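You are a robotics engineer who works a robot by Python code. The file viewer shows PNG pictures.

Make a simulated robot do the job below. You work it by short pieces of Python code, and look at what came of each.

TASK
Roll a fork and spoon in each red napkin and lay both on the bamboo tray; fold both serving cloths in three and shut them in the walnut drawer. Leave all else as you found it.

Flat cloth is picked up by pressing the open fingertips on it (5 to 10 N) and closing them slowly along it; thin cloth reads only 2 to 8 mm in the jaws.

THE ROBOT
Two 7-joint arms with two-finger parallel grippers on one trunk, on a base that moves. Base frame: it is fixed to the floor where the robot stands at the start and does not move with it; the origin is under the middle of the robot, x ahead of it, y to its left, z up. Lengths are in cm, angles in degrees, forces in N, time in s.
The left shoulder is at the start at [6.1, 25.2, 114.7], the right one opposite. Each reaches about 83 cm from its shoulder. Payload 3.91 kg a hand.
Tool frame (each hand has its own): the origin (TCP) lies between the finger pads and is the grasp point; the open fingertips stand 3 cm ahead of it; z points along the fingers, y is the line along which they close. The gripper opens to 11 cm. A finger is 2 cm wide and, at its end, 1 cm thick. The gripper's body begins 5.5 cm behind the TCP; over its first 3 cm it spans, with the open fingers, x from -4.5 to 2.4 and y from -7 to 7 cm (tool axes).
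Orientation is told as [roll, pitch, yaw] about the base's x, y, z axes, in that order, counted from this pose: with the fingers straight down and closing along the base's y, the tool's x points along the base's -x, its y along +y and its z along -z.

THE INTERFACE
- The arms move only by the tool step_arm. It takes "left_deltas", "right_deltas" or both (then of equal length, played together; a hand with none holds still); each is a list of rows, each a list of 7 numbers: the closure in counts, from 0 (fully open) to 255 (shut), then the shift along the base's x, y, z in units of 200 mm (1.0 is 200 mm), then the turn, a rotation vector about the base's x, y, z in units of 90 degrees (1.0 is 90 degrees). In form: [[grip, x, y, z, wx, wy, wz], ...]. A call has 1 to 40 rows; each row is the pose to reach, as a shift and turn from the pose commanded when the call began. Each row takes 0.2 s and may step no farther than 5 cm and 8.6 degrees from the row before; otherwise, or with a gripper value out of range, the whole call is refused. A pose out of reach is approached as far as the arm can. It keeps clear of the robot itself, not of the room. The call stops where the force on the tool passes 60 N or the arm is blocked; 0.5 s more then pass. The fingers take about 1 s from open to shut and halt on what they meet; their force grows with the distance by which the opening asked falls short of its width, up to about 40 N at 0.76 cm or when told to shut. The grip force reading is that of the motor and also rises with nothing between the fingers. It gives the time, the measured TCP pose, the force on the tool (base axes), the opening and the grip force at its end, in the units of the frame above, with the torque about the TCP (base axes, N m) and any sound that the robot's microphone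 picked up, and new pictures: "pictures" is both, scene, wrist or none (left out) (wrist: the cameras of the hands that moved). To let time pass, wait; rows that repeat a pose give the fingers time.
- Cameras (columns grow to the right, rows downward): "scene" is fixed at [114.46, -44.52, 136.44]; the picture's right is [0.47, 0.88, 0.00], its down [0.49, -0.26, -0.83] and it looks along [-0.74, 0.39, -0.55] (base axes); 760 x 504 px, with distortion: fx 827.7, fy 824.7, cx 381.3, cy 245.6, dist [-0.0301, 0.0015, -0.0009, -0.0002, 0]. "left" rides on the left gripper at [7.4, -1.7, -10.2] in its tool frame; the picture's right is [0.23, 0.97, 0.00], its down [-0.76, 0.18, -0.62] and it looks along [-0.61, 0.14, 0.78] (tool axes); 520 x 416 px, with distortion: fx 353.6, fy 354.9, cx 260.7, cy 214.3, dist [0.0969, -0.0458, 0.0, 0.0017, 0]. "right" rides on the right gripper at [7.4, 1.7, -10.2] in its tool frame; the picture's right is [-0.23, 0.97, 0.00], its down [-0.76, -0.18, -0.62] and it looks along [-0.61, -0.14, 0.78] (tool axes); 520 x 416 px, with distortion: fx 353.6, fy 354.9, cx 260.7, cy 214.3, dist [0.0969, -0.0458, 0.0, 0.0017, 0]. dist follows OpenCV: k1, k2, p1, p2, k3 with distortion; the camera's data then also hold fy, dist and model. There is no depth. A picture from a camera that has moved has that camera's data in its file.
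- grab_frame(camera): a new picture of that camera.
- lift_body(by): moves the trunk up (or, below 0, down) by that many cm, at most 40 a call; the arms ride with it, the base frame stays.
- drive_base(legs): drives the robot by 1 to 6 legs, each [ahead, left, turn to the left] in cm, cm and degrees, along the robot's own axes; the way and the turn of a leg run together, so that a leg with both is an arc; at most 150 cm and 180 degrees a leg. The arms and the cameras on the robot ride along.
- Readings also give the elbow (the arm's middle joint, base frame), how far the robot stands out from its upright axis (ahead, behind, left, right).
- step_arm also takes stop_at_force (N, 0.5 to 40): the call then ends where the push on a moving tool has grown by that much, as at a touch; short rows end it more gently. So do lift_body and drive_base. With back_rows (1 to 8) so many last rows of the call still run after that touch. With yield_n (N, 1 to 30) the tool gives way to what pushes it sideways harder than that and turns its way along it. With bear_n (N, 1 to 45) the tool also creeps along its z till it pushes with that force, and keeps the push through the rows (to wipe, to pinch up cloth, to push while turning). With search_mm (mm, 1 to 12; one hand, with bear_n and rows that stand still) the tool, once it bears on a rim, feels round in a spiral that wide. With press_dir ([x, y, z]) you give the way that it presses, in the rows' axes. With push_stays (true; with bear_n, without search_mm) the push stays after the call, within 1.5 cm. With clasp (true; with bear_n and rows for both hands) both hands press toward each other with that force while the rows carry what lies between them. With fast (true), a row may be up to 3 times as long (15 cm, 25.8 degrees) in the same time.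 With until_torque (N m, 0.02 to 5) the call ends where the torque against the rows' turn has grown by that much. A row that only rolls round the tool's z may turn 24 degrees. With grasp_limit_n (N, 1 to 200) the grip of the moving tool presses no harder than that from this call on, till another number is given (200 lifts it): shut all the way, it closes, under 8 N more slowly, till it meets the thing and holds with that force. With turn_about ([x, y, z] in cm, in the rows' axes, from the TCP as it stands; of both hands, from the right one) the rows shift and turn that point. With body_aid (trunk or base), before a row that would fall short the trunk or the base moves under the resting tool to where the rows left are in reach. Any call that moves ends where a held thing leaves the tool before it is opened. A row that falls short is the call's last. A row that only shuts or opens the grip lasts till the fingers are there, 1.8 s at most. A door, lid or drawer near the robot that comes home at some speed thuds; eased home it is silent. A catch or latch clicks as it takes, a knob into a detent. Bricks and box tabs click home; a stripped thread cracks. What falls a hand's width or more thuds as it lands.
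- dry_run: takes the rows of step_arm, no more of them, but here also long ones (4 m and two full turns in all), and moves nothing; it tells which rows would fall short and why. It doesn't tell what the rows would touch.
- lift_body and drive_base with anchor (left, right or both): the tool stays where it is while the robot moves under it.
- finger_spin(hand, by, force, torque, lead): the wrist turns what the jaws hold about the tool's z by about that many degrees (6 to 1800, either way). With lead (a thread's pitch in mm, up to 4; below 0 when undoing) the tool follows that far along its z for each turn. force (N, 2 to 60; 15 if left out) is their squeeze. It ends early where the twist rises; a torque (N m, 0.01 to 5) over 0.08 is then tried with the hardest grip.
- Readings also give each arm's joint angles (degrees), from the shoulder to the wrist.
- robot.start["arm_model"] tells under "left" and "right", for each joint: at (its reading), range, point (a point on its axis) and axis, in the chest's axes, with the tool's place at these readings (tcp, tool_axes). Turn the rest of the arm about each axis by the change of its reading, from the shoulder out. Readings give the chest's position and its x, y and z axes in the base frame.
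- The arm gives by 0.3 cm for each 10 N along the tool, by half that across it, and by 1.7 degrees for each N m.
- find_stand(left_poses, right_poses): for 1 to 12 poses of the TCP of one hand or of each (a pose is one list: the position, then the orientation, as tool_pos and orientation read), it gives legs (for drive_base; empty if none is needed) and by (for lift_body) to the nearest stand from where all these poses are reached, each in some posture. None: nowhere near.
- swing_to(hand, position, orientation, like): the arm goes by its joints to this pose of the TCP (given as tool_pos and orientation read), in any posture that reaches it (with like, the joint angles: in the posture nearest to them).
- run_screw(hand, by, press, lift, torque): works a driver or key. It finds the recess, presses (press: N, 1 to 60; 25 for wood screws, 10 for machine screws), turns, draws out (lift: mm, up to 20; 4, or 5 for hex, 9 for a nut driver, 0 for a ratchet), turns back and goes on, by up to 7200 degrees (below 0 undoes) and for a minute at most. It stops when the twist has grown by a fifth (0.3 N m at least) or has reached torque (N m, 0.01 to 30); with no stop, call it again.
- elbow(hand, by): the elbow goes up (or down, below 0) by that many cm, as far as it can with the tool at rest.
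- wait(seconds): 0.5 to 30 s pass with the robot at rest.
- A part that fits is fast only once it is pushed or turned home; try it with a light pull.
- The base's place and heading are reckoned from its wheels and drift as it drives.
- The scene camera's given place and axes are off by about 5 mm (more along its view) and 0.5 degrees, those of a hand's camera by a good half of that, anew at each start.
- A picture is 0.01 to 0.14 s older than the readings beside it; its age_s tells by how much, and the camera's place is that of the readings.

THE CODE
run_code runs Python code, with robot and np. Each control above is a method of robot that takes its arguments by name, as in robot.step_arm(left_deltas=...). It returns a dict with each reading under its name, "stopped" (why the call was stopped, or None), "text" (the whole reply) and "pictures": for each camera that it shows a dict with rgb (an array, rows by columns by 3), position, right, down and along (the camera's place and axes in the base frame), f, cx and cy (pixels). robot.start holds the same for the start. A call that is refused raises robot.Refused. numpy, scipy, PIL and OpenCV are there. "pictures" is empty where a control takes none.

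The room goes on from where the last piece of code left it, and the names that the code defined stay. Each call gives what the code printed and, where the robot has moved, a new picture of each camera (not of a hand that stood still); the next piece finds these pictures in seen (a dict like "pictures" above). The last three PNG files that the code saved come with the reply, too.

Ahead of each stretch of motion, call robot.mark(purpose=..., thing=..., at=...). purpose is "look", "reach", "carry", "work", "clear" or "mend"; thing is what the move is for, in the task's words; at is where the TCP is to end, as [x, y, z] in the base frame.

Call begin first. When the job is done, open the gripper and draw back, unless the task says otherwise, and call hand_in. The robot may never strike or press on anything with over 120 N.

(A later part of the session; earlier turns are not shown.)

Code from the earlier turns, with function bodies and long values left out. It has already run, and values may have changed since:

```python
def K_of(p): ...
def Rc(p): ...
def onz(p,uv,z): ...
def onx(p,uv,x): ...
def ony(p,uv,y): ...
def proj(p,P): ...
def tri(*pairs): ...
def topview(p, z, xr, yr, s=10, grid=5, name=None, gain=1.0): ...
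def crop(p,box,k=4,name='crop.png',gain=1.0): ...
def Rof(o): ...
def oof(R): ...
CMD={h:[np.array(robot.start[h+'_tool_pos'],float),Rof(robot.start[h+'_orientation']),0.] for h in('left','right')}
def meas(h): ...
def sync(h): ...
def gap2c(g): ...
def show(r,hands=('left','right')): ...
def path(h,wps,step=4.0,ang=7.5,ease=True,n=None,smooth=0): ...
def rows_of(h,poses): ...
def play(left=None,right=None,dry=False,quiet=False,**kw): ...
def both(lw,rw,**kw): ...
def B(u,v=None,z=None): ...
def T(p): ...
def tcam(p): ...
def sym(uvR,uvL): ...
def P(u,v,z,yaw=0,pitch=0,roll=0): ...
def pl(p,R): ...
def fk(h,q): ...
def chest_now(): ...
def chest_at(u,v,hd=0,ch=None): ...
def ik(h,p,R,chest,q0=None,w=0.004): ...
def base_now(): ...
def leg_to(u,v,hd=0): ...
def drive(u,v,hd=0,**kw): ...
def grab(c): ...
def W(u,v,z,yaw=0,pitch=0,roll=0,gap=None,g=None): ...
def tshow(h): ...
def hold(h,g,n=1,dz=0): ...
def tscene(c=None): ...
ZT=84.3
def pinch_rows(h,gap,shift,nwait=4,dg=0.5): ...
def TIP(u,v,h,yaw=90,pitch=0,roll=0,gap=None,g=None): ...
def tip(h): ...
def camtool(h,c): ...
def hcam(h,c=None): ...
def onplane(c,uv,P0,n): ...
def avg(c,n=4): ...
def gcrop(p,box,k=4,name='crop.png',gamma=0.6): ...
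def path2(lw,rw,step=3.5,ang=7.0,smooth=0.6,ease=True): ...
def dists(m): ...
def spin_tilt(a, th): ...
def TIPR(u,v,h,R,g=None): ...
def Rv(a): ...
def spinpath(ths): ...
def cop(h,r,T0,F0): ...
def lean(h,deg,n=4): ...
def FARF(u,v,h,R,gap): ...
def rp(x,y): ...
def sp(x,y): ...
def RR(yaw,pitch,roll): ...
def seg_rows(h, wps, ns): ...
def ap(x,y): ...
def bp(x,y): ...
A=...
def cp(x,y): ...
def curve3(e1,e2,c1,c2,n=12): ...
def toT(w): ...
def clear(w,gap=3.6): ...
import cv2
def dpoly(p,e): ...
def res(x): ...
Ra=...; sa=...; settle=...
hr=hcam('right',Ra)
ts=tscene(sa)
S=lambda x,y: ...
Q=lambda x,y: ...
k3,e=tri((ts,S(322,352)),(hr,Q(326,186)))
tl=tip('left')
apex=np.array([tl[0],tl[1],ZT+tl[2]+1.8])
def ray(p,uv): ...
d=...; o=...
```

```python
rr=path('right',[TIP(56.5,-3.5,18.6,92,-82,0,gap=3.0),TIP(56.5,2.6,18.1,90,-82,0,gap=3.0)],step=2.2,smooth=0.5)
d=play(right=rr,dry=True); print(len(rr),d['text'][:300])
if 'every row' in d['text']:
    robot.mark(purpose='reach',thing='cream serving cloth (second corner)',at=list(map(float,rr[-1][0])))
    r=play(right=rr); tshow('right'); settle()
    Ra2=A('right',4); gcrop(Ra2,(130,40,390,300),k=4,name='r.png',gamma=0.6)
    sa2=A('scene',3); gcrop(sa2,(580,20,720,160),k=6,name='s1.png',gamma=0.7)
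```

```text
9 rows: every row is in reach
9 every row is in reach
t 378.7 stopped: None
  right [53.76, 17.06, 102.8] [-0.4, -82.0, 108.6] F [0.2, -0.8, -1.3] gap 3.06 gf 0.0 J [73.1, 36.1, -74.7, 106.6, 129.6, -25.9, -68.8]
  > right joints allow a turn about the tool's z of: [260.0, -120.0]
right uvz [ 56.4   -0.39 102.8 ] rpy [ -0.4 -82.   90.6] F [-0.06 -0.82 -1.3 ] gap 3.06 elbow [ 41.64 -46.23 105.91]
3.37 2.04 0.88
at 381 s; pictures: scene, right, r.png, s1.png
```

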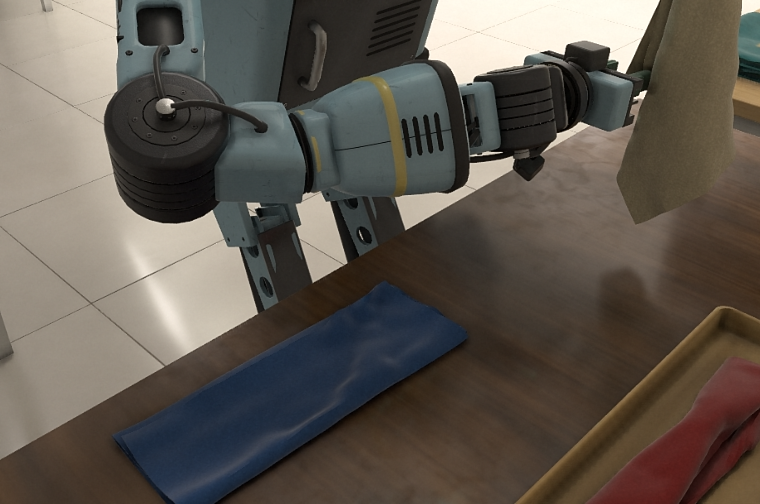

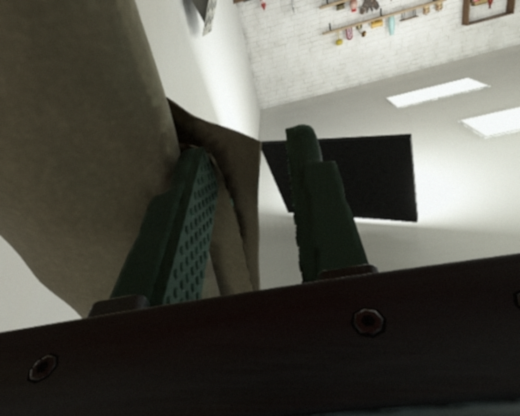

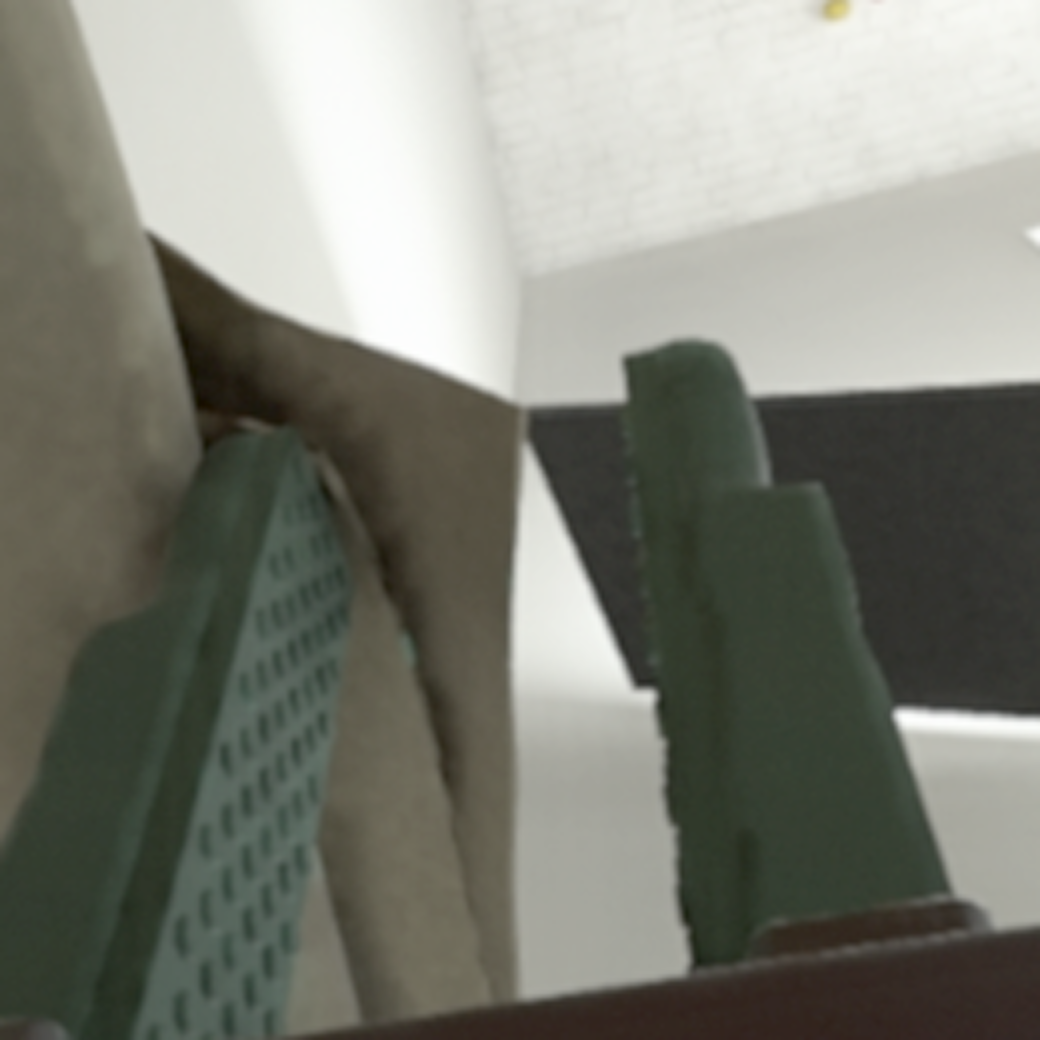

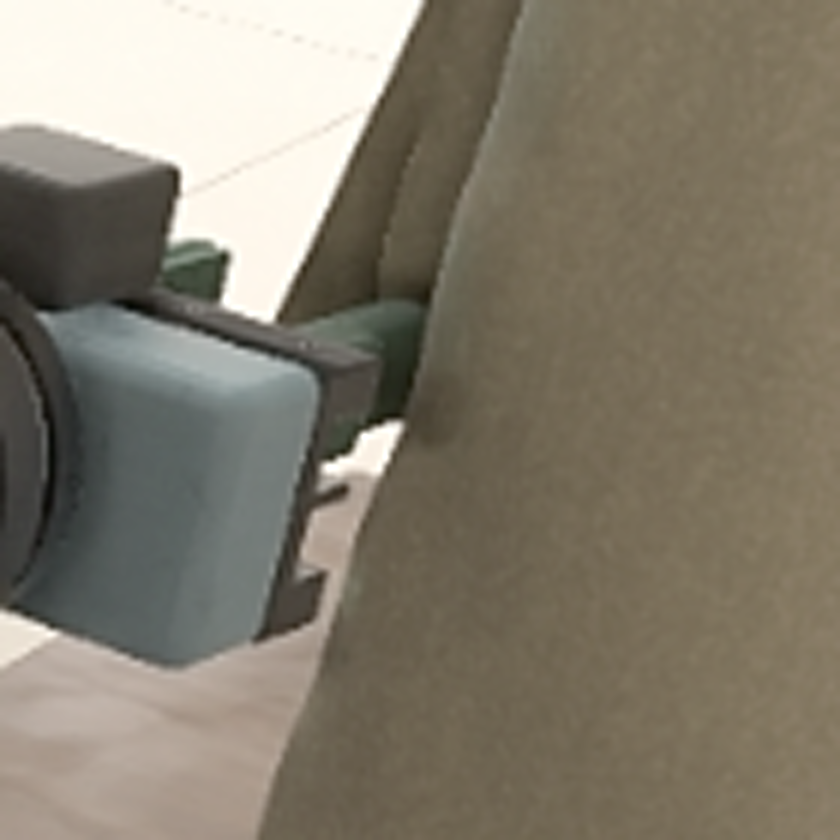

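```python
hr2=hcam('right',Ra2); ts2=tscene(sa2)
Q2=lambda x,y:(130+x/4-0.375,40+y/4-0.375); S2=lambda x,y:(580+x/6-0.42,20+y/6-0.42)
k,e=tri((hr,Q(326,186)),(hr2,Q2(523,408))); print(k-[0,0,ZT],e)
pm=meas('right') if 'meas' in globals() else None
print(pm)
p,R=toT(CMD['right']); tp=p+3*R[:,2]
o,d=ray(hr2,Q2(523,408))
for t in (11,12,13,14,15,16):
    X=o+t*d; print(t,np.round(X-[0,0,ZT],1),np.round(R.T@(X-tp),2),round(np.linalg.norm(X-apex),1),np.round((proj(ts2,[X])[0]-[580,20])*6))
for sy in(-1,1):
    X=tp+R@np.array([-1,sy*1.53,0]); print('tip top inner corner',np.round((proj(ts2,[X])[0]-[580,20])*6), np.round((proj(hr2,[tp+R@np.array([1,sy*1.53,0])])[0]-[130,40])*4))
```

```text
[56.13  4.6  17.63] [0.23, 0.23]
(array([ 53.76,  17.06, 102.8 ]), array([[ 0.04, -0.95, -0.31],
       [-0.13, -0.31,  0.94],
       [-0.99, -0.  , -0.14]]))
11 [55.4 -1.2 15.9] [ 2.71  1.12 -3.42] 34.6 [127. 482.]
12 [55.5 -0.2 16.2] [ 2.26  1.02 -2.52] 34.1 [163. 452.]
13 [55.6  0.7 16.5] [ 1.82  0.92 -1.63] 33.7 [197. 423.]
14 [55.7  1.7 16.8] [ 1.38  0.82 -0.74] 33.3 [232. 394.]
15 [55.8  2.6 17.2] [0.94 0.72 0.15] 33.0 [266. 365.]
16 [55.9  3.6 17.5] [0.5  0.62 1.04] 32.7 [300. 337.]
tip top inner corner [398. 296.] [311. 453.]
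tip top inner corner [247. 252.] [598. 391.]
at 381 s; pictures: none, as the robot has not moved
```

```python
rr=path('right',[TIP(56.6,-2.0,18.2,91,-82,0,gap=3.0),TIP(58.3,-3.6,18.2,93,-82,0,gap=3.0)],n=8,smooth=0.5)
ll=hold('left',255,1)+path('left',[TIP(60.0,3.1,48,-148,-18,0,g=255)],n=7)
d=play(left=ll,right=rr,dry=True); print(len(rr),d['text'][:300])
if 'every row' in d['text']:
    robot.mark(purpose='mend',thing='cream serving cloth (second corner)',at=list(map(float,rr[-1][0])))
    r=play(left=ll,right=rr); tshow('left'); tshow('right'); settle()
    Ra2=A('right',4); gcrop(Ra2,(130,40,390,300),k=4,name='r.png',gamma=0.6)
    sa2=A('scene',3); gcrop(sa2,(580,20,720,160),k=6,name='s1.png',gamma=0.7)
```

```text
8 rows: every row is in reach
8 every row is in reach
t 382.8 stopped: None
  left [56.39, 22.25, 135.21] [-0.1, -17.7, -127.9] F [-0.1, 0.3, -0.1] gap 0.21 gf 6.6 J [154.5, 10.0, -118.7, 57.2, 155.4, -106.3, -101.2]
  right [57.58, 11.8, 102.92] [-1.0, -81.9, 111.8] F [0.2, -0.4, -1.1] gap 3.06 gf 0.1 J [69.1, 41.4, -66.4, 102.7, 136.2, -39.5, -76.2]
  > left joints allow a turn about the tool's z of: [80.0, -270.0]
  > right joints allow a turn about the tool's z of: [270.0, -110.0]
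left uvz [ 60.51   3.74 135.21] rpy [  -0.1  -17.7 -145.9] F [-0.    0.32 -0.1 ] gap 0.21 elbow [ 41.43  24.59 144.69]
right uvz [ 58.41  -6.57 102.92] rpy [ -1.  -81.9  93.8] F [ 0.07 -0.44 -1.1 ] gap 3.06 elbow [ 39.32 -48.83 105.71]
6.18 4.19 5.41 2.98 3.72 4.42 0.87
at 389 s; pictures: scene, right, left, r.png, s1.png
```

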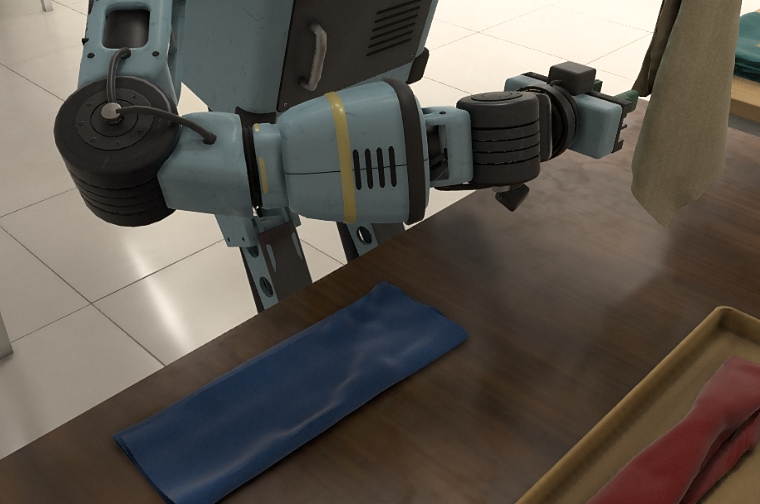

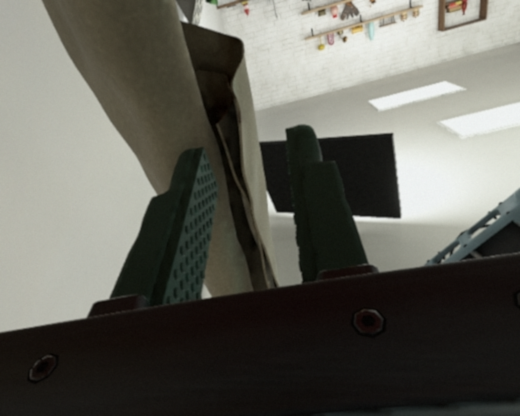

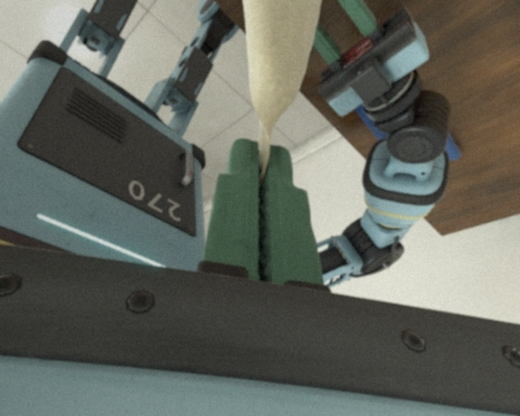

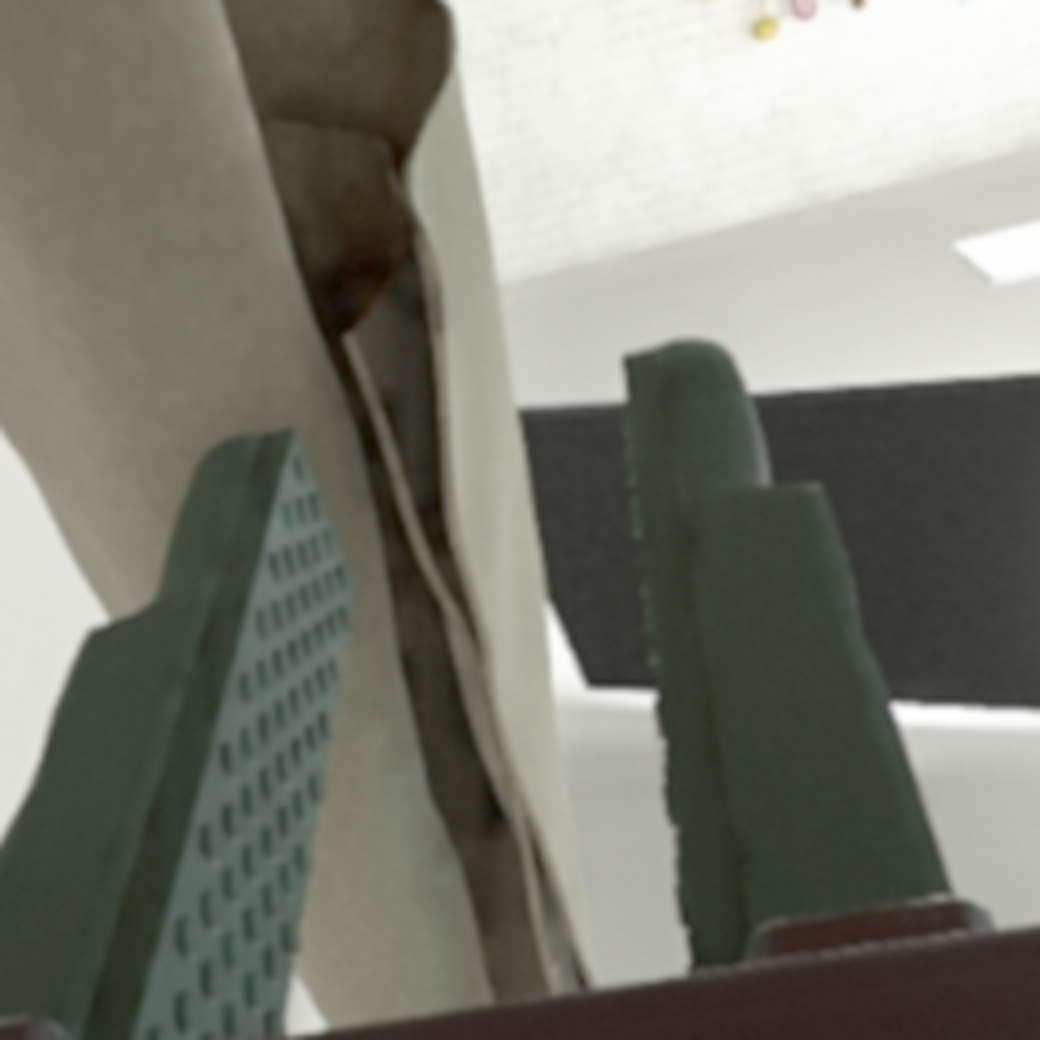

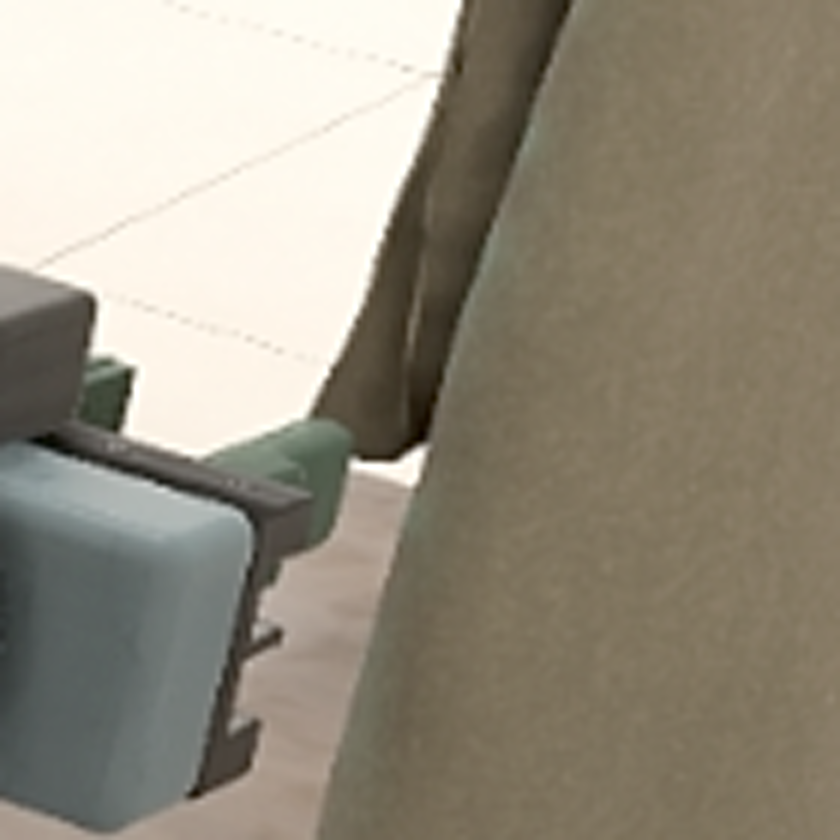

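```python
hr2=hcam('right',Ra2); ts2=tscene(sa2)
tl=tip('left'); apex=np.array([tl[0],tl[1],ZT+tl[2]+1.8]); print(apex)
p,R=toT(meas('right')); tp=p+3*R[:,2]
for sy in(-1,1):
    X=tp+R@np.array([-1,sy*1.53,0]); print('tip top inner corner',np.round((proj(ts2,[X])[0]-[580,20])*6), np.round((proj(hr2,[tp+R@np.array([1,sy*1.53,0])])[0]-[130,40])*4))
for nm,uv in [('K3',Q2(396,172)),('K1',Q2(345,335)),('foldedge',Q2(290,250))]:
    o,d=ray(hr2,uv); print(nm)
    for t in (16,17,18,19,20,21,22):
        X=o+t*d; print('  ',t,np.round(X-[0,0,ZT],1),np.round(R.T@(X-tp),2),round(np.linalg.norm(X-apex),1),np.round((proj(ts2,[X])[0]-[580,20])*6))
gcrop(Ra2,(185,30,275,160),k=8,name='r.png',gamma=0.45)
```

```text
[ 59.75   3.23 134.15]
tip top inner corner [311. 414.] [316. 456.]
tip top inner corner [149. 368.] [603. 395.]
K3
   16 [58.4 -2.1 14.9] [ 3.02 -0.21  1.93] 35.3 [239. 596.]
   17 [58.5 -1.1 15.1] [ 2.73 -0.36  2.87] 35.1 [274. 573.]
   18 [58.6 -0.1 15.2] [ 2.45 -0.52  3.82] 34.8 [309. 551.]
   19 [58.7  0.8 15.4] [ 2.16 -0.67  4.77] 34.6 [344. 529.]
   20 [58.8  1.8 15.5] [ 1.87 -0.82  5.71] 34.4 [378. 507.]
   21 [58.9  2.8 15.7] [ 1.59 -0.97  6.66] 34.2 [412. 485.]
   22 [59.   3.8 15.8] [ 1.3  -1.13  7.6 ] 34.0 [445. 463.]
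K1
   16 [59.3 -2.5 16.3] [ 1.7  -1.13  1.28] 34.0 [287. 546.]
   17 [59.5 -1.6 16.6] [ 1.33 -1.34  2.19] 33.6 [326. 520.]
   18 [59.7 -0.6 16.8] [ 0.96 -1.55  3.09] 33.3 [364. 494.]
   19 [59.8  0.4 17. ] [ 0.6  -1.76  4.  ] 32.9 [402. 469.]
   20 [60.   1.3 17.3] [ 0.23 -1.97  4.91] 32.6 [440. 443.]
   21 [60.2  2.3 17.5] [-0.14 -2.18  5.81] 32.3 [477. 418.]
   22 [60.3  3.2 17.8] [-0.51 -2.39  6.72] 32.1 [514. 393.]
foldedge
   16 [59.7 -2.4 15.4] [ 2.62 -1.47  1.54] 34.9 [299. 599.]
   17 [59.9 -1.4 15.6] [ 2.31 -1.7   2.47] 34.6 [339. 576.]
   18 [60.  -0.4 15.7] [ 2.   -1.93  3.39] 34.3 [377. 553.]
   19 [60.2  0.5 15.9] [ 1.69 -2.16  4.31] 34.0 [416. 531.]
   20 [60.4  1.5 16.1] [ 1.38 -2.39  5.23] 33.8 [454. 508.]
   21 [60.6  2.5 16.3] [ 1.06 -2.62  6.15] 33.6 [492. 486.]
   22 [60.8  3.4 16.5] [ 0.75 -2.85  7.08] 33.4 [529. 465.]
at 389 s; pictures: r.png
```

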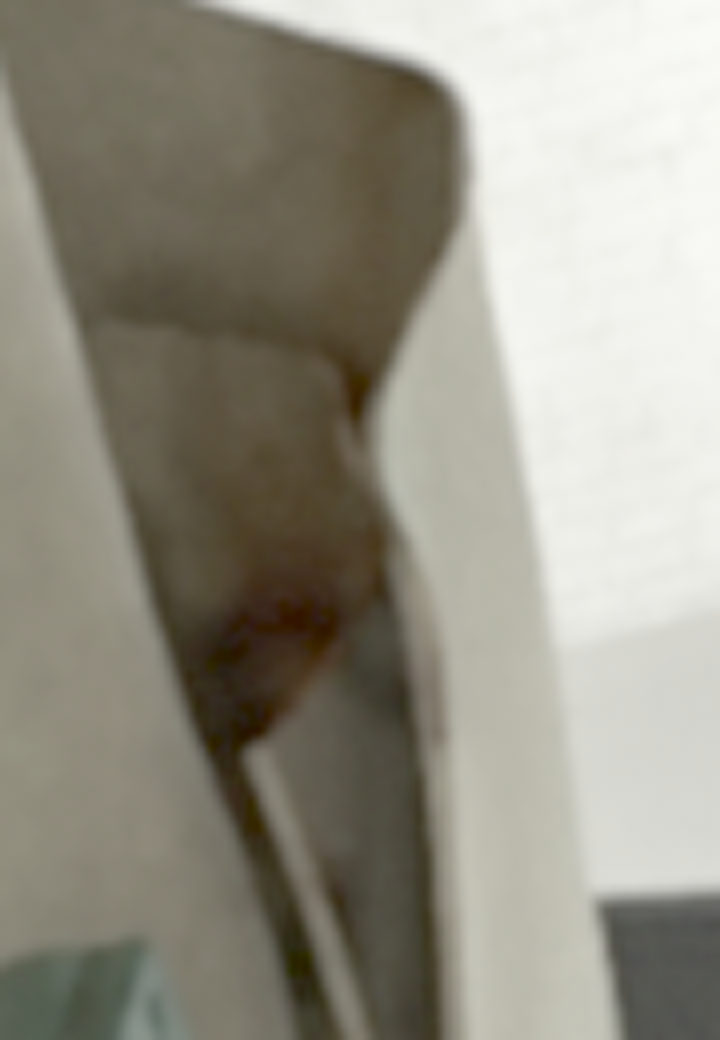

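```python
Q3=lambda x,y:(185+x/8-0.44,30+y/8-0.44)
for nm,uv in [('K3',Q3(438,738)),('edge up',Q3(442,950)),('lower',Q3(405,570)),('lower2',Q3(372,430))]:
    o,d=ray(hr2,uv); print(nm)
    for t in (16,17,18,19,20,21):
        X=o+t*d; print('  ',t,np.round(X-[0,0,ZT],1),np.round(R.T@(X-tp),2),round(np.linalg.norm(X-apex),1),np.round((proj(ts2,[X])[0]-[580,20])*6))
print(tp-[0,0,ZT])
```

```text
K3
   16 [58.4 -2.4 16.5] [ 1.5  -0.14  1.39] 33.8 [241. 518.]
   17 [58.5 -1.5 16.8] [ 1.11 -0.29  2.31] 33.4 [277. 491.]
   18 [58.6 -0.5 17. ] [ 0.73 -0.44  3.22] 33.1 [312. 464.]
   19 [58.7  0.5 17.3] [ 0.35 -0.59  4.13] 32.7 [347. 437.]
   20 [58.8  1.4 17.5] [-0.03 -0.74  5.04] 32.4 [382. 410.]
   21 [58.9  2.4 17.8] [-0.41 -0.88  5.95] 32.1 [417. 383.]
edge up
   16 [58.6 -2.8 17.6] [ 0.51 -0.37  0.9 ] 32.9 [253. 473.]
   17 [58.7 -1.8 17.9] [ 0.07 -0.53  1.78] 32.4 [290. 442.]
   18 [58.8 -0.9 18.2] [-0.37 -0.69  2.67] 31.9 [326. 412.]
   19 [58.9  0.1 18.5] [-0.81 -0.86  3.55] 31.5 [362. 382.]
   20 [59.1  1.  18.8] [-1.26 -1.02  4.43] 31.1 [398. 352.]
   21 [59.2  1.9 19.1] [-1.7  -1.18  5.31] 30.7 [434. 323.]
lower
   16 [58.3 -2.2 15.7] [ 2.3  -0.12  1.71] 34.6 [238. 559.]
   17 [58.4 -1.3 15.9] [ 1.97 -0.26  2.64] 34.3 [273. 534.]
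   18 [58.5 -0.3 16.1] [ 1.64 -0.41  3.57] 34.0 [308. 509.]
   19 [58.6  0.7 16.3] [ 1.31 -0.56  4.51] 33.7 [343. 484.]
   20 [58.7  1.7 16.5] [ 0.98 -0.7   5.44] 33.4 [377. 460.]
   21 [58.8  2.6 16.7] [ 0.65 -0.85  6.37] 33.2 [411. 436.]
lower2
   16 [58.3 -2.1 15. ] [ 2.97 -0.12  1.93] 35.3 [235. 592.]
   17 [58.4 -1.1 15.1] [ 2.68 -0.27  2.87] 35.0 [270. 569.]
   18 [58.5 -0.1 15.3] [ 2.39 -0.41  3.82] 34.7 [305. 546.]
   19 [58.6  0.8 15.4] [ 2.1  -0.56  4.77] 34.5 [339. 524.]
   20 [58.7  1.8 15.6] [ 1.81 -0.71  5.71] 34.3 [373. 502.]
   21 [58.8  2.8 15.8] [ 1.52 -0.85  6.66] 34.1 [406. 480.]
[58.26 -3.6  18.2 ]
at 389 s; pictures: none, as the robot has not moved
```

```python
def toolshift(h,dx,dy,dz,gap=None,base=None):
    p,R,g=base if base is not None else CMD[h]
    return (p+R@np.array([dx,dy,dz]),R,g if gap is None else gap2c(gap))
rr=seg_rows('right',[toolshift('right',0,0.3,3.8),toolshift('right',0,0.9,4.3),toolshift('right',0,0.95,5.4)],[4,2,2])
robot.mark(purpose='reach',thing='cream serving cloth (second corner)',at=list(map(float,rr[-1][0])))
r=play(right=rr); tshow('right'); settle()
Ra2=A('right',4); gcrop(Ra2,(130,40,390,300),k=4,name='r.png',gamma=0.5)
sa2=A('scene',3); gcrop(sa2,(580,20,720,160),k=6,name='s1.png',gamma=0.7)
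```

```text
t 390.6 stopped: None
  right [54.78, 16.43, 102.2] [-1.2, -81.9, 112.0] F [0.7, -0.5, -1.3] gap 3.06 gf 0.1 J [71.3, 35.6, -71.6, 103.1, 132.1, -32.4, -72.8]
  > right joints allow a turn about the tool's z of: [270.0, -110.0]
right uvz [ 57.18  -1.3  102.2 ] rpy [ -1.2 -81.9  94. ] F [ 0.51 -0.69 -1.3 ] gap 3.06 elbow [ 41.31 -46.01 105.1 ]
2.48 2.61 0.88
at 392 s; pictures: scene, right, r.png, s1.png
```

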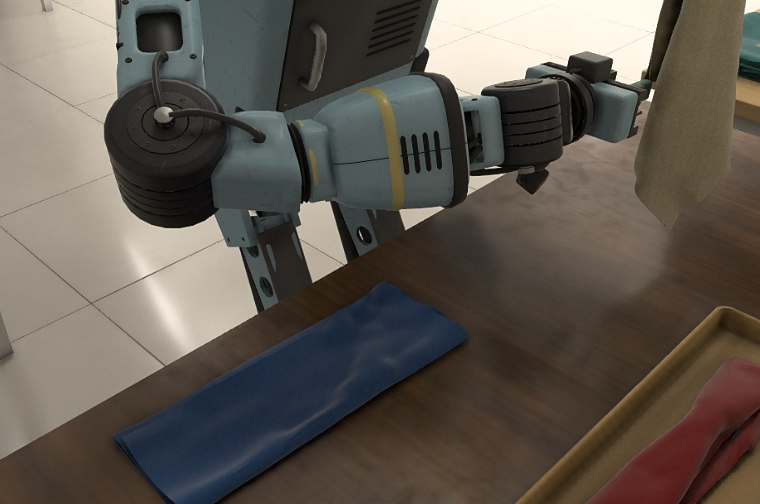

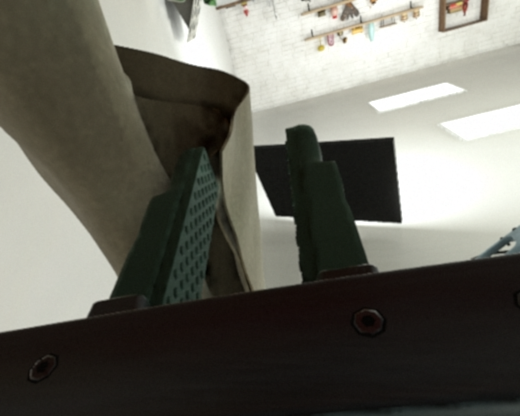

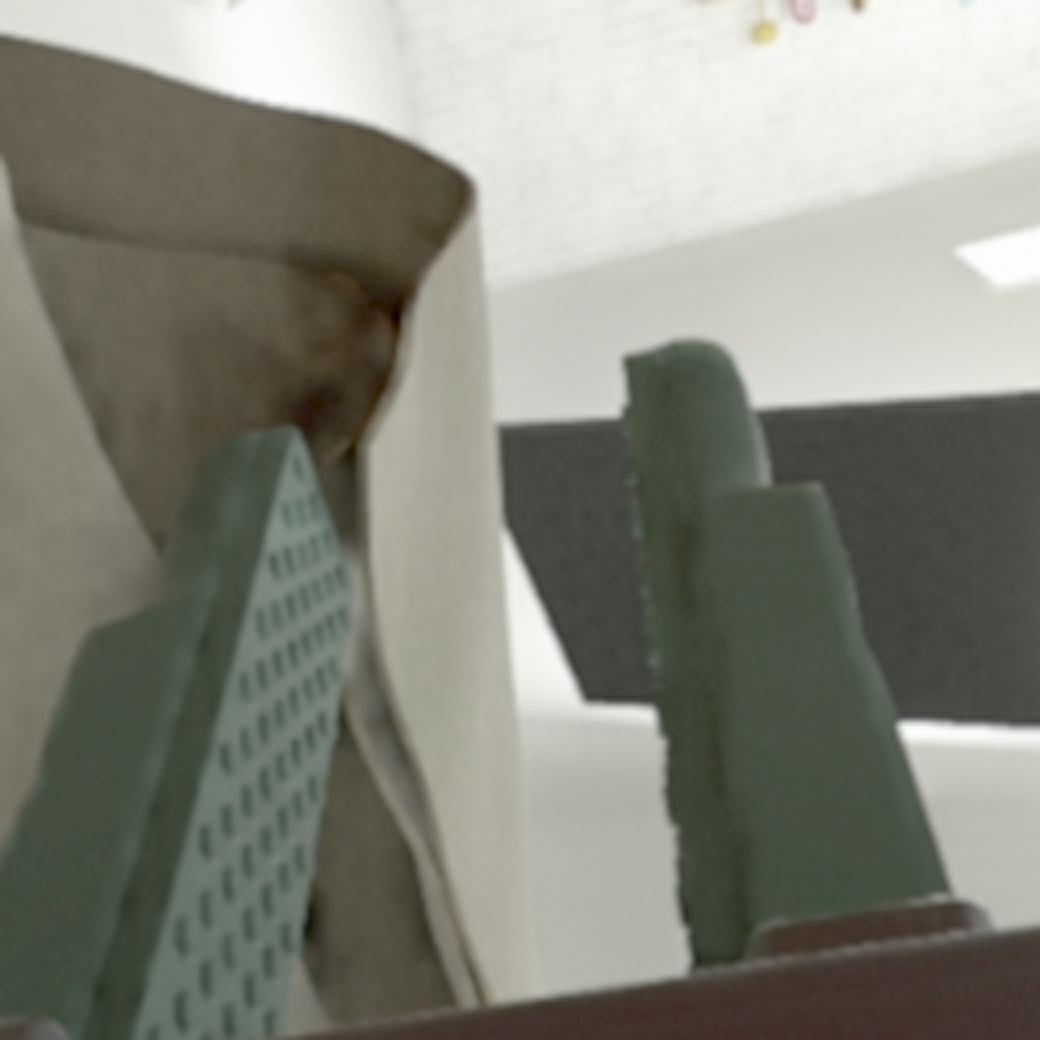

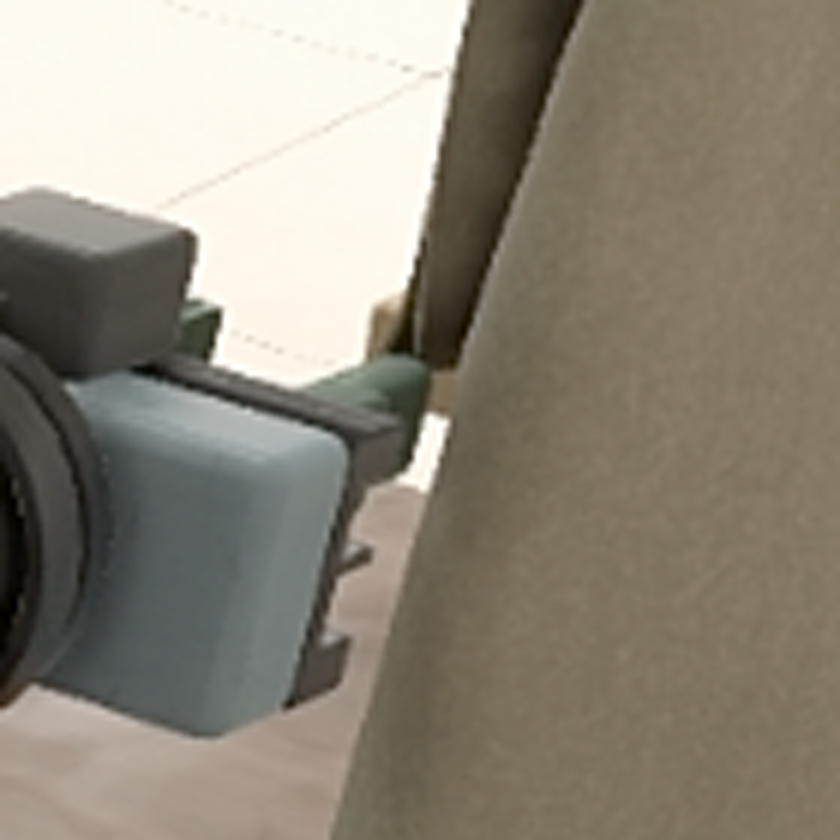

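```python
rr=seg_rows('right',[toolshift('right',0.2,-0.1,-2.4),toolshift('right',0.5,-0.55,-2.8),toolshift('right',0.5,-0.55,-2.8),toolshift('right',0.55,-0.55,-0.2)],[4,2,2,5])
robot.mark(purpose='mend',thing='cream serving cloth (second corner)',at=list(map(float,rr[-1][0])))
r=play(right=rr); tshow('right'); settle()
Ra2=A('right',4); gcrop(Ra2,(130,40,390,300),k=4,name='r.png',gamma=0.5)
sa2=A('scene',3); gcrop(sa2,(580,20,720,160),k=6,name='s1.png',gamma=0.7)
```

```text
t 395.4 stopped: None
  right [55.36, 16.44, 101.73] [-0.9, -81.9, 111.7] F [0.5, -0.5, -1.3] gap 3.06 gf 0.2 J [70.8, 35.2, -71.0, 101.7, 132.6, -33.5, -74.0]
  > right joints allow a turn about the tool's z of: [270.0, -110.0]
right uvz [ 57.73  -1.47 101.73] rpy [ -0.9 -81.9  93.7] F [ 0.32 -0.63 -1.3 ] gap 3.06 elbow [ 41.26 -45.79 104.81]
3.06 0.87
at 396 s; pictures: scene, right, r.png, s1.png
```

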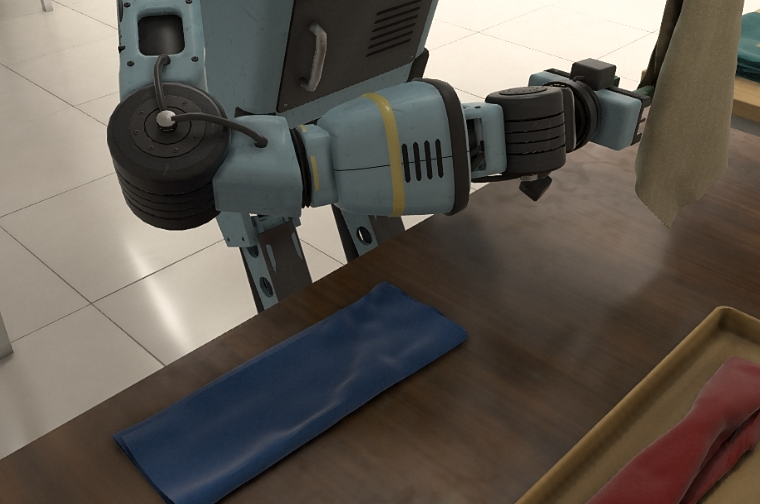

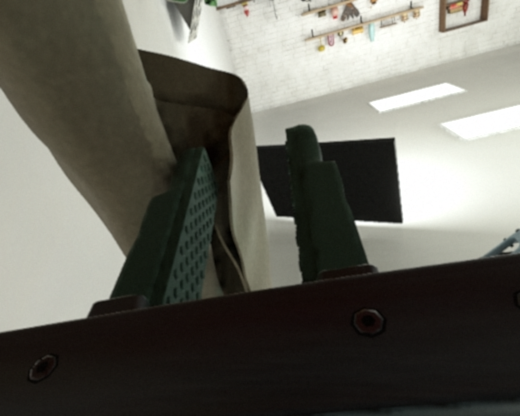

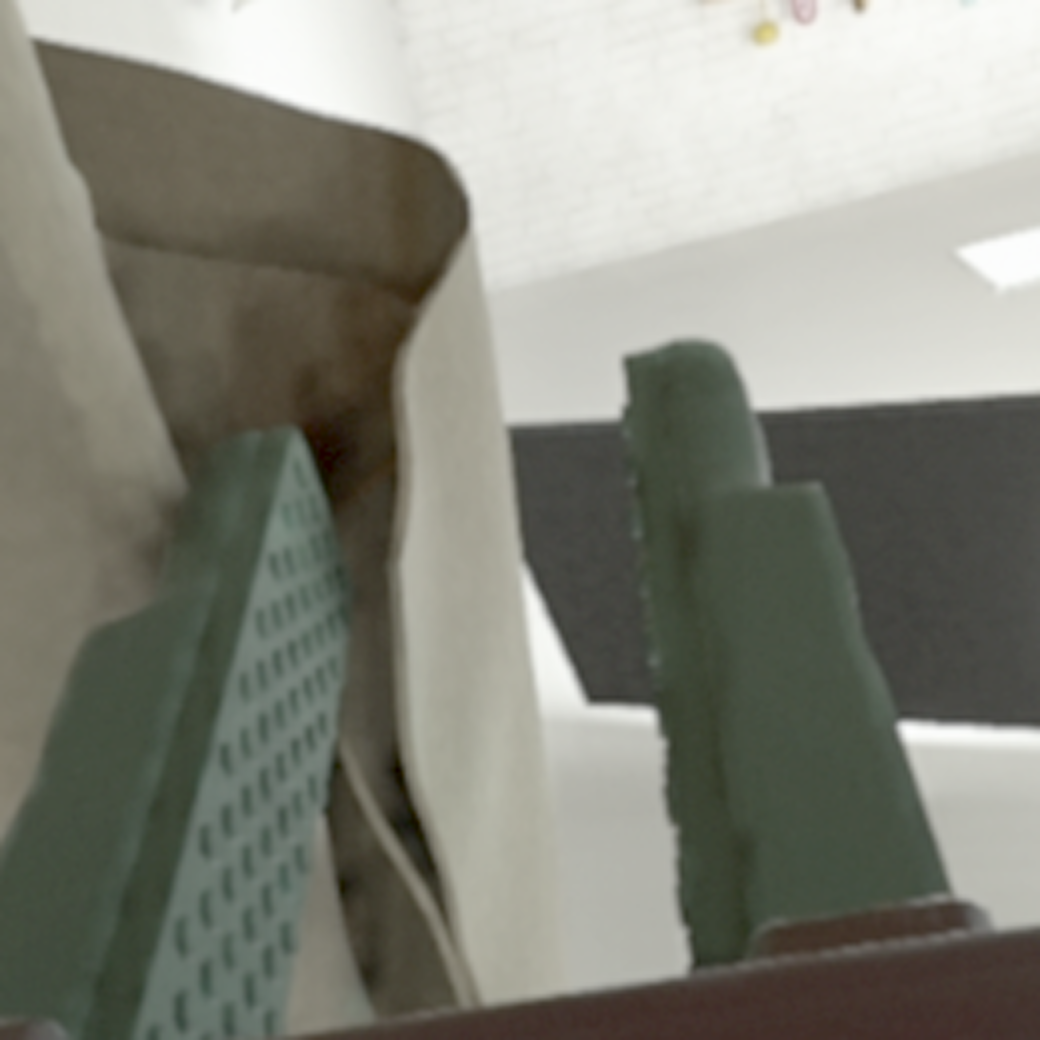

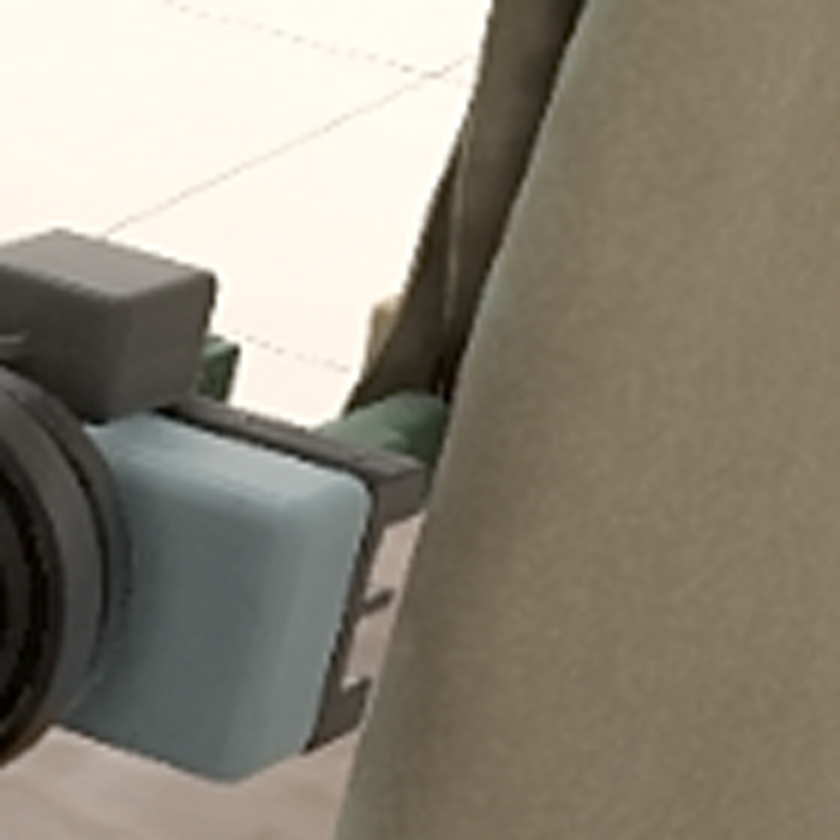

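```python
hr2=hcam('right',Ra2); ts2=tscene(sa2)
p,R=toT(meas('right')); tp=p+3*R[:,2]
for sy in(-1,1):
    X=tp+R@np.array([-1,sy*1.53,0]); print('tip top inner corner',np.round((proj(ts2,[X])[0]-[580,20])*6))
for nm,uv in [('K3',Q2(393,570)),('edge up',Q2(400,720))]:
    o,d=ray(hr2,uv); print(nm)
    for t in (12,13,14,15,16):
        X=o+t*d; print('  ',t,np.round(X-[0,0,ZT],1),np.round(R.T@(X-tp),2),round(np.linalg.norm(X-apex),1),np.round((proj(ts2,[X])[0]-[580,20])*6))
```

```text
tip top inner corner [413. 385.]
tip top inner corner [256. 342.]
K3
   12 [58.1 -1.9 16. ] [ 1.51 -0.35 -3.26] 34.3 [239. 535.]
   13 [58.3 -1.  16.4] [ 1.   -0.56 -2.43] 33.8 [277. 502.]
   14 [58.4 -0.1 16.7] [ 0.49 -0.77 -1.59] 33.3 [315. 470.]
   15 [58.6  0.8 17.1] [-0.02 -0.99 -0.76] 32.8 [353. 437.]
   16 [58.8  1.7 17.5] [-0.53 -1.2   0.07] 32.4 [391. 405.]
edge up
   12 [58.3 -2.5 17.1] [ 0.51 -0.53 -4.  ] 33.3 [241. 490.]
   13 [58.5 -1.7 17.5] [-0.08 -0.75 -3.23] 32.7 [281. 453.]
   14 [58.7 -0.8 18. ] [-0.68 -0.98 -2.46] 32.1 [320. 417.]
   15 [58.9  0.1 18.5] [-1.27 -1.21 -1.69] 31.5 [359. 381.]
   16 [59.1  0.9 19. ] [-1.87 -1.44 -0.92] 31.0 [397. 344.]
at 396 s; pictures: none, as the robot has not moved
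```

```python
w1=toolshift('right',-0.5,-0.75,0.25); w1=(w1[0],w1[1],gap2c(1.2))
w2=toolshift('right',-0.55,-1.0,0.4); w2=(w2[0],w2[1],255)
rr=seg_rows('right',[w1,w2,w2],[2,1,3])
robot.mark(purpose='reach',thing='cream serving cloth (second corner)',at=list(map(float,rr[-1][0])))
r=play(right=rr); tshow('right'); settle()
Ra2=A('right',4); gcrop(Ra2,(170,40,350,260),k=5,name='r.png',gamma=0.5)
```

```text
t 397.6 stopped: None
  right [56.09, 17.2, 102.18] [-0.9, -81.9, 111.6] F [0.2, -0.7, -1.4] gap 0.14 gf 40.0 J [71.7, 33.7, -70.6, 99.6, 132.5, -34.4, -73.5]
  > right joints allow a turn about the tool's z of: [270.0, -110.0]
right uvz [ 58.66  -0.97 102.18] rpy [ -0.9 -81.9  93.6] F [-0.03 -0.73 -1.4 ] gap 0.14 elbow [ 41.93 -45.06 104.89]
2.92 0.88
at 399 s; pictures: scene, right, r.png
```

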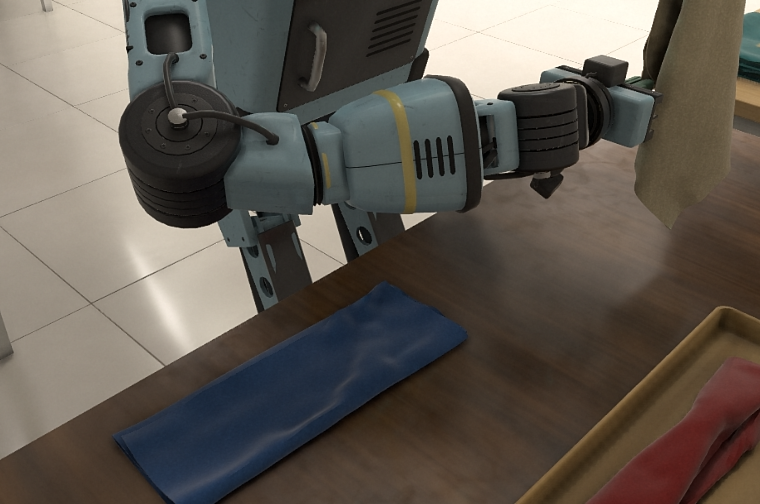

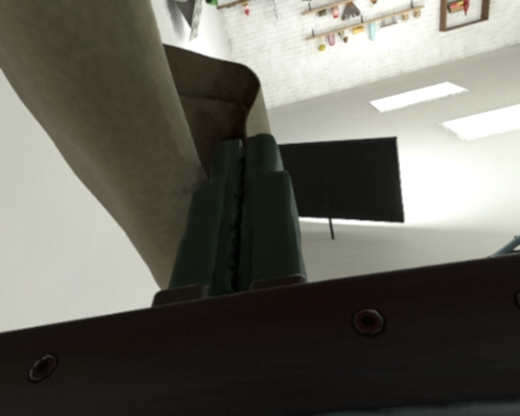

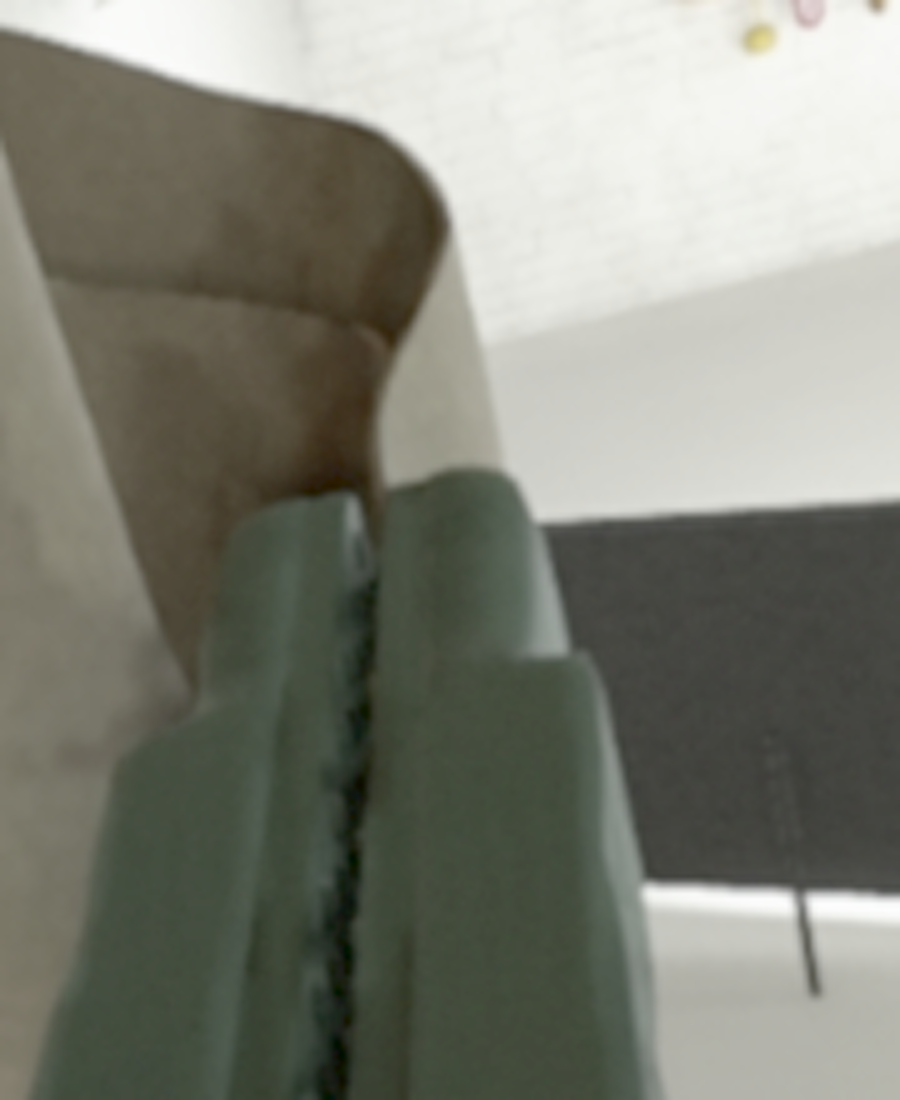

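```python
tl=tip('left'); tr=tip('right'); print(tl,tr,np.linalg.norm(tl-tr))
N=36
ll=[];rr=[]
def ss(s): s=np.clip(s,0,1); return s*s*(3-2*s)
def ramp(s,a=0.12):
    s=np.clip(s,0,1)
    if s<a: return s*s/(2*a*(1-a))
    if s>1-a: return 1-(1-s)**2/(2*a*(1-a))
    return (s-a/2)/(1-a)
yaw0=-148
for k in range(1,N+1):
    s=k/N
    e=ramp(s); yw=yaw0+(90-yaw0)*ramp(s/0.97,0.07)
    Lp=np.array([60+9*ss(s),3.1+6.7*ss(s),48-10*ss((s-0.35)/0.65)])
    phi=np.radians(2+88*ss(s)); rad=30.6-3.2*ss(s/0.15)+0.6*ss((s-0.7)/0.3)
    Rp=Lp+np.array([-1.5*(1-ss(s)),-rad*np.sin(phi),-rad*np.cos(phi)])
    ll.append(TIP(*Lp,yw,-18+13*ss(s),0,g=255)); rr.append(TIP(*Rp,93.6-3.6*e,-82+87*ss(s),0,g=255))
print([round(x,1) for x in [np.linalg.norm((a[0]+3*a[1][:,2])-(b[0]+3*b[1][:,2])) for a,b in zip(ll,rr)]])
d=play(left=ll,right=rr,dry=True); print(d['text'][:600])
print(toT(ll[-1])[0],toT(rr[-1])[0])
```

```text
[59.76  3.26 48.06] [58.52  1.99 17.46] 30.65575753886284
[np.float64(30.3), np.float64(29.6), np.float64(28.8), np.float64(28.0), np.float64(27.5), np.float64(27.4), np.float64(27.4), np.float64(27.4), np.float64(27.4), np.float64(27.4), np.float64(27.4), np.float64(27.4), np.float64(27.4), np.float64(27.4), np.float64(27.4), np.float64(27.4), np.float64(27.4), np.float64(27.4), np.float64(27.4), np.float64(27.4), np.float64(27.4), np.float64(27.4), np.float64(27.4), np.float64(27.4), np.float64(27.4), np.float64(27.4), np.float64(27.4), np.float64(27.5), np.float64(27.6), np.float64(27.7), np.float64(27.7), np.float64(27.8), np.float64(27.9), np.float64(27.9), np.float64(28.0), np.float64(28.0)]
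36 rows: left hand would fall short: row 26, 27, 28, 29, 30, 31, 32, 33, 34, 35, 36 (row 26: joint 6, 7 at its end (1 is at the shoulder); short by 0.3 cm and 115.0 degrees; another posture of the arm reaches the last pose; with body_aid the robot looks for a place from which the rows are in reach)
left hand would fall short: row 26, 27, 28, 29, 30, 31, 32, 33, 34, 35, 36 (row 26: joint 6, 7 at its end (1 is at the shoulder); short by 0.3 cm and 115.0 degrees; another posture of the arm reaches the last pose; with body_aid the robot looks for a place from which the rows are in reach)
[ 69.     9.54 125.29] [ 69.   -17.94 125.29]
at 399 s; pictures: scene
```

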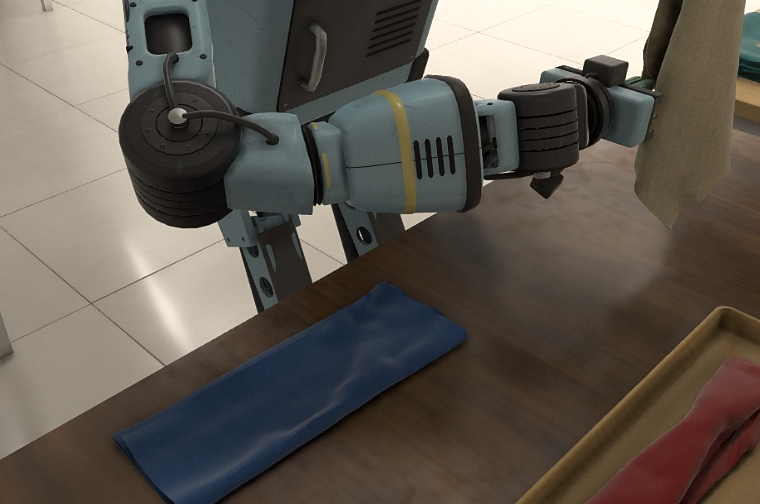

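```python
_rows_of0=rows_of
def rows_of(h,v):
    rws=[list(x) for x in _rows_of0(h,v)]
    prev=np.zeros(3)
    for x in rws:
        w=np.array(x[4:7],float); a=np.linalg.norm(w)
        if a>1e-6:
            alt=w/a*(a-4.0)
            if np.linalg.norm(alt-prev)<np.linalg.norm(w-prev): w=alt
        x[4:7]=[float(t) for t in w]; prev=w
    return rws
print(np.round(np.array(rows_of('left',ll))[22:30],2))
d=play(left=ll,right=rr,dry=True)
```

```text
[[255.     0.18   0.27  -0.2    0.11   0.09   1.77]
 [255.     0.19   0.29  -0.23   0.11   0.11   1.85]
 [255.     0.21   0.31  -0.27   0.12   0.13   1.93]
 [255.     0.22   0.32  -0.3    0.12   0.14   2.01]
 [255.     0.23   0.33  -0.33   0.12   0.16   2.09]
 [255.     0.25   0.35  -0.36   0.12   0.19   2.17]
 [255.     0.26   0.36  -0.39   0.11   0.21   2.25]
 [255.     0.27   0.37  -0.41   0.11   0.23   2.33]]
36 rows: every row is in reach
at 399 s; pictures: scene
```

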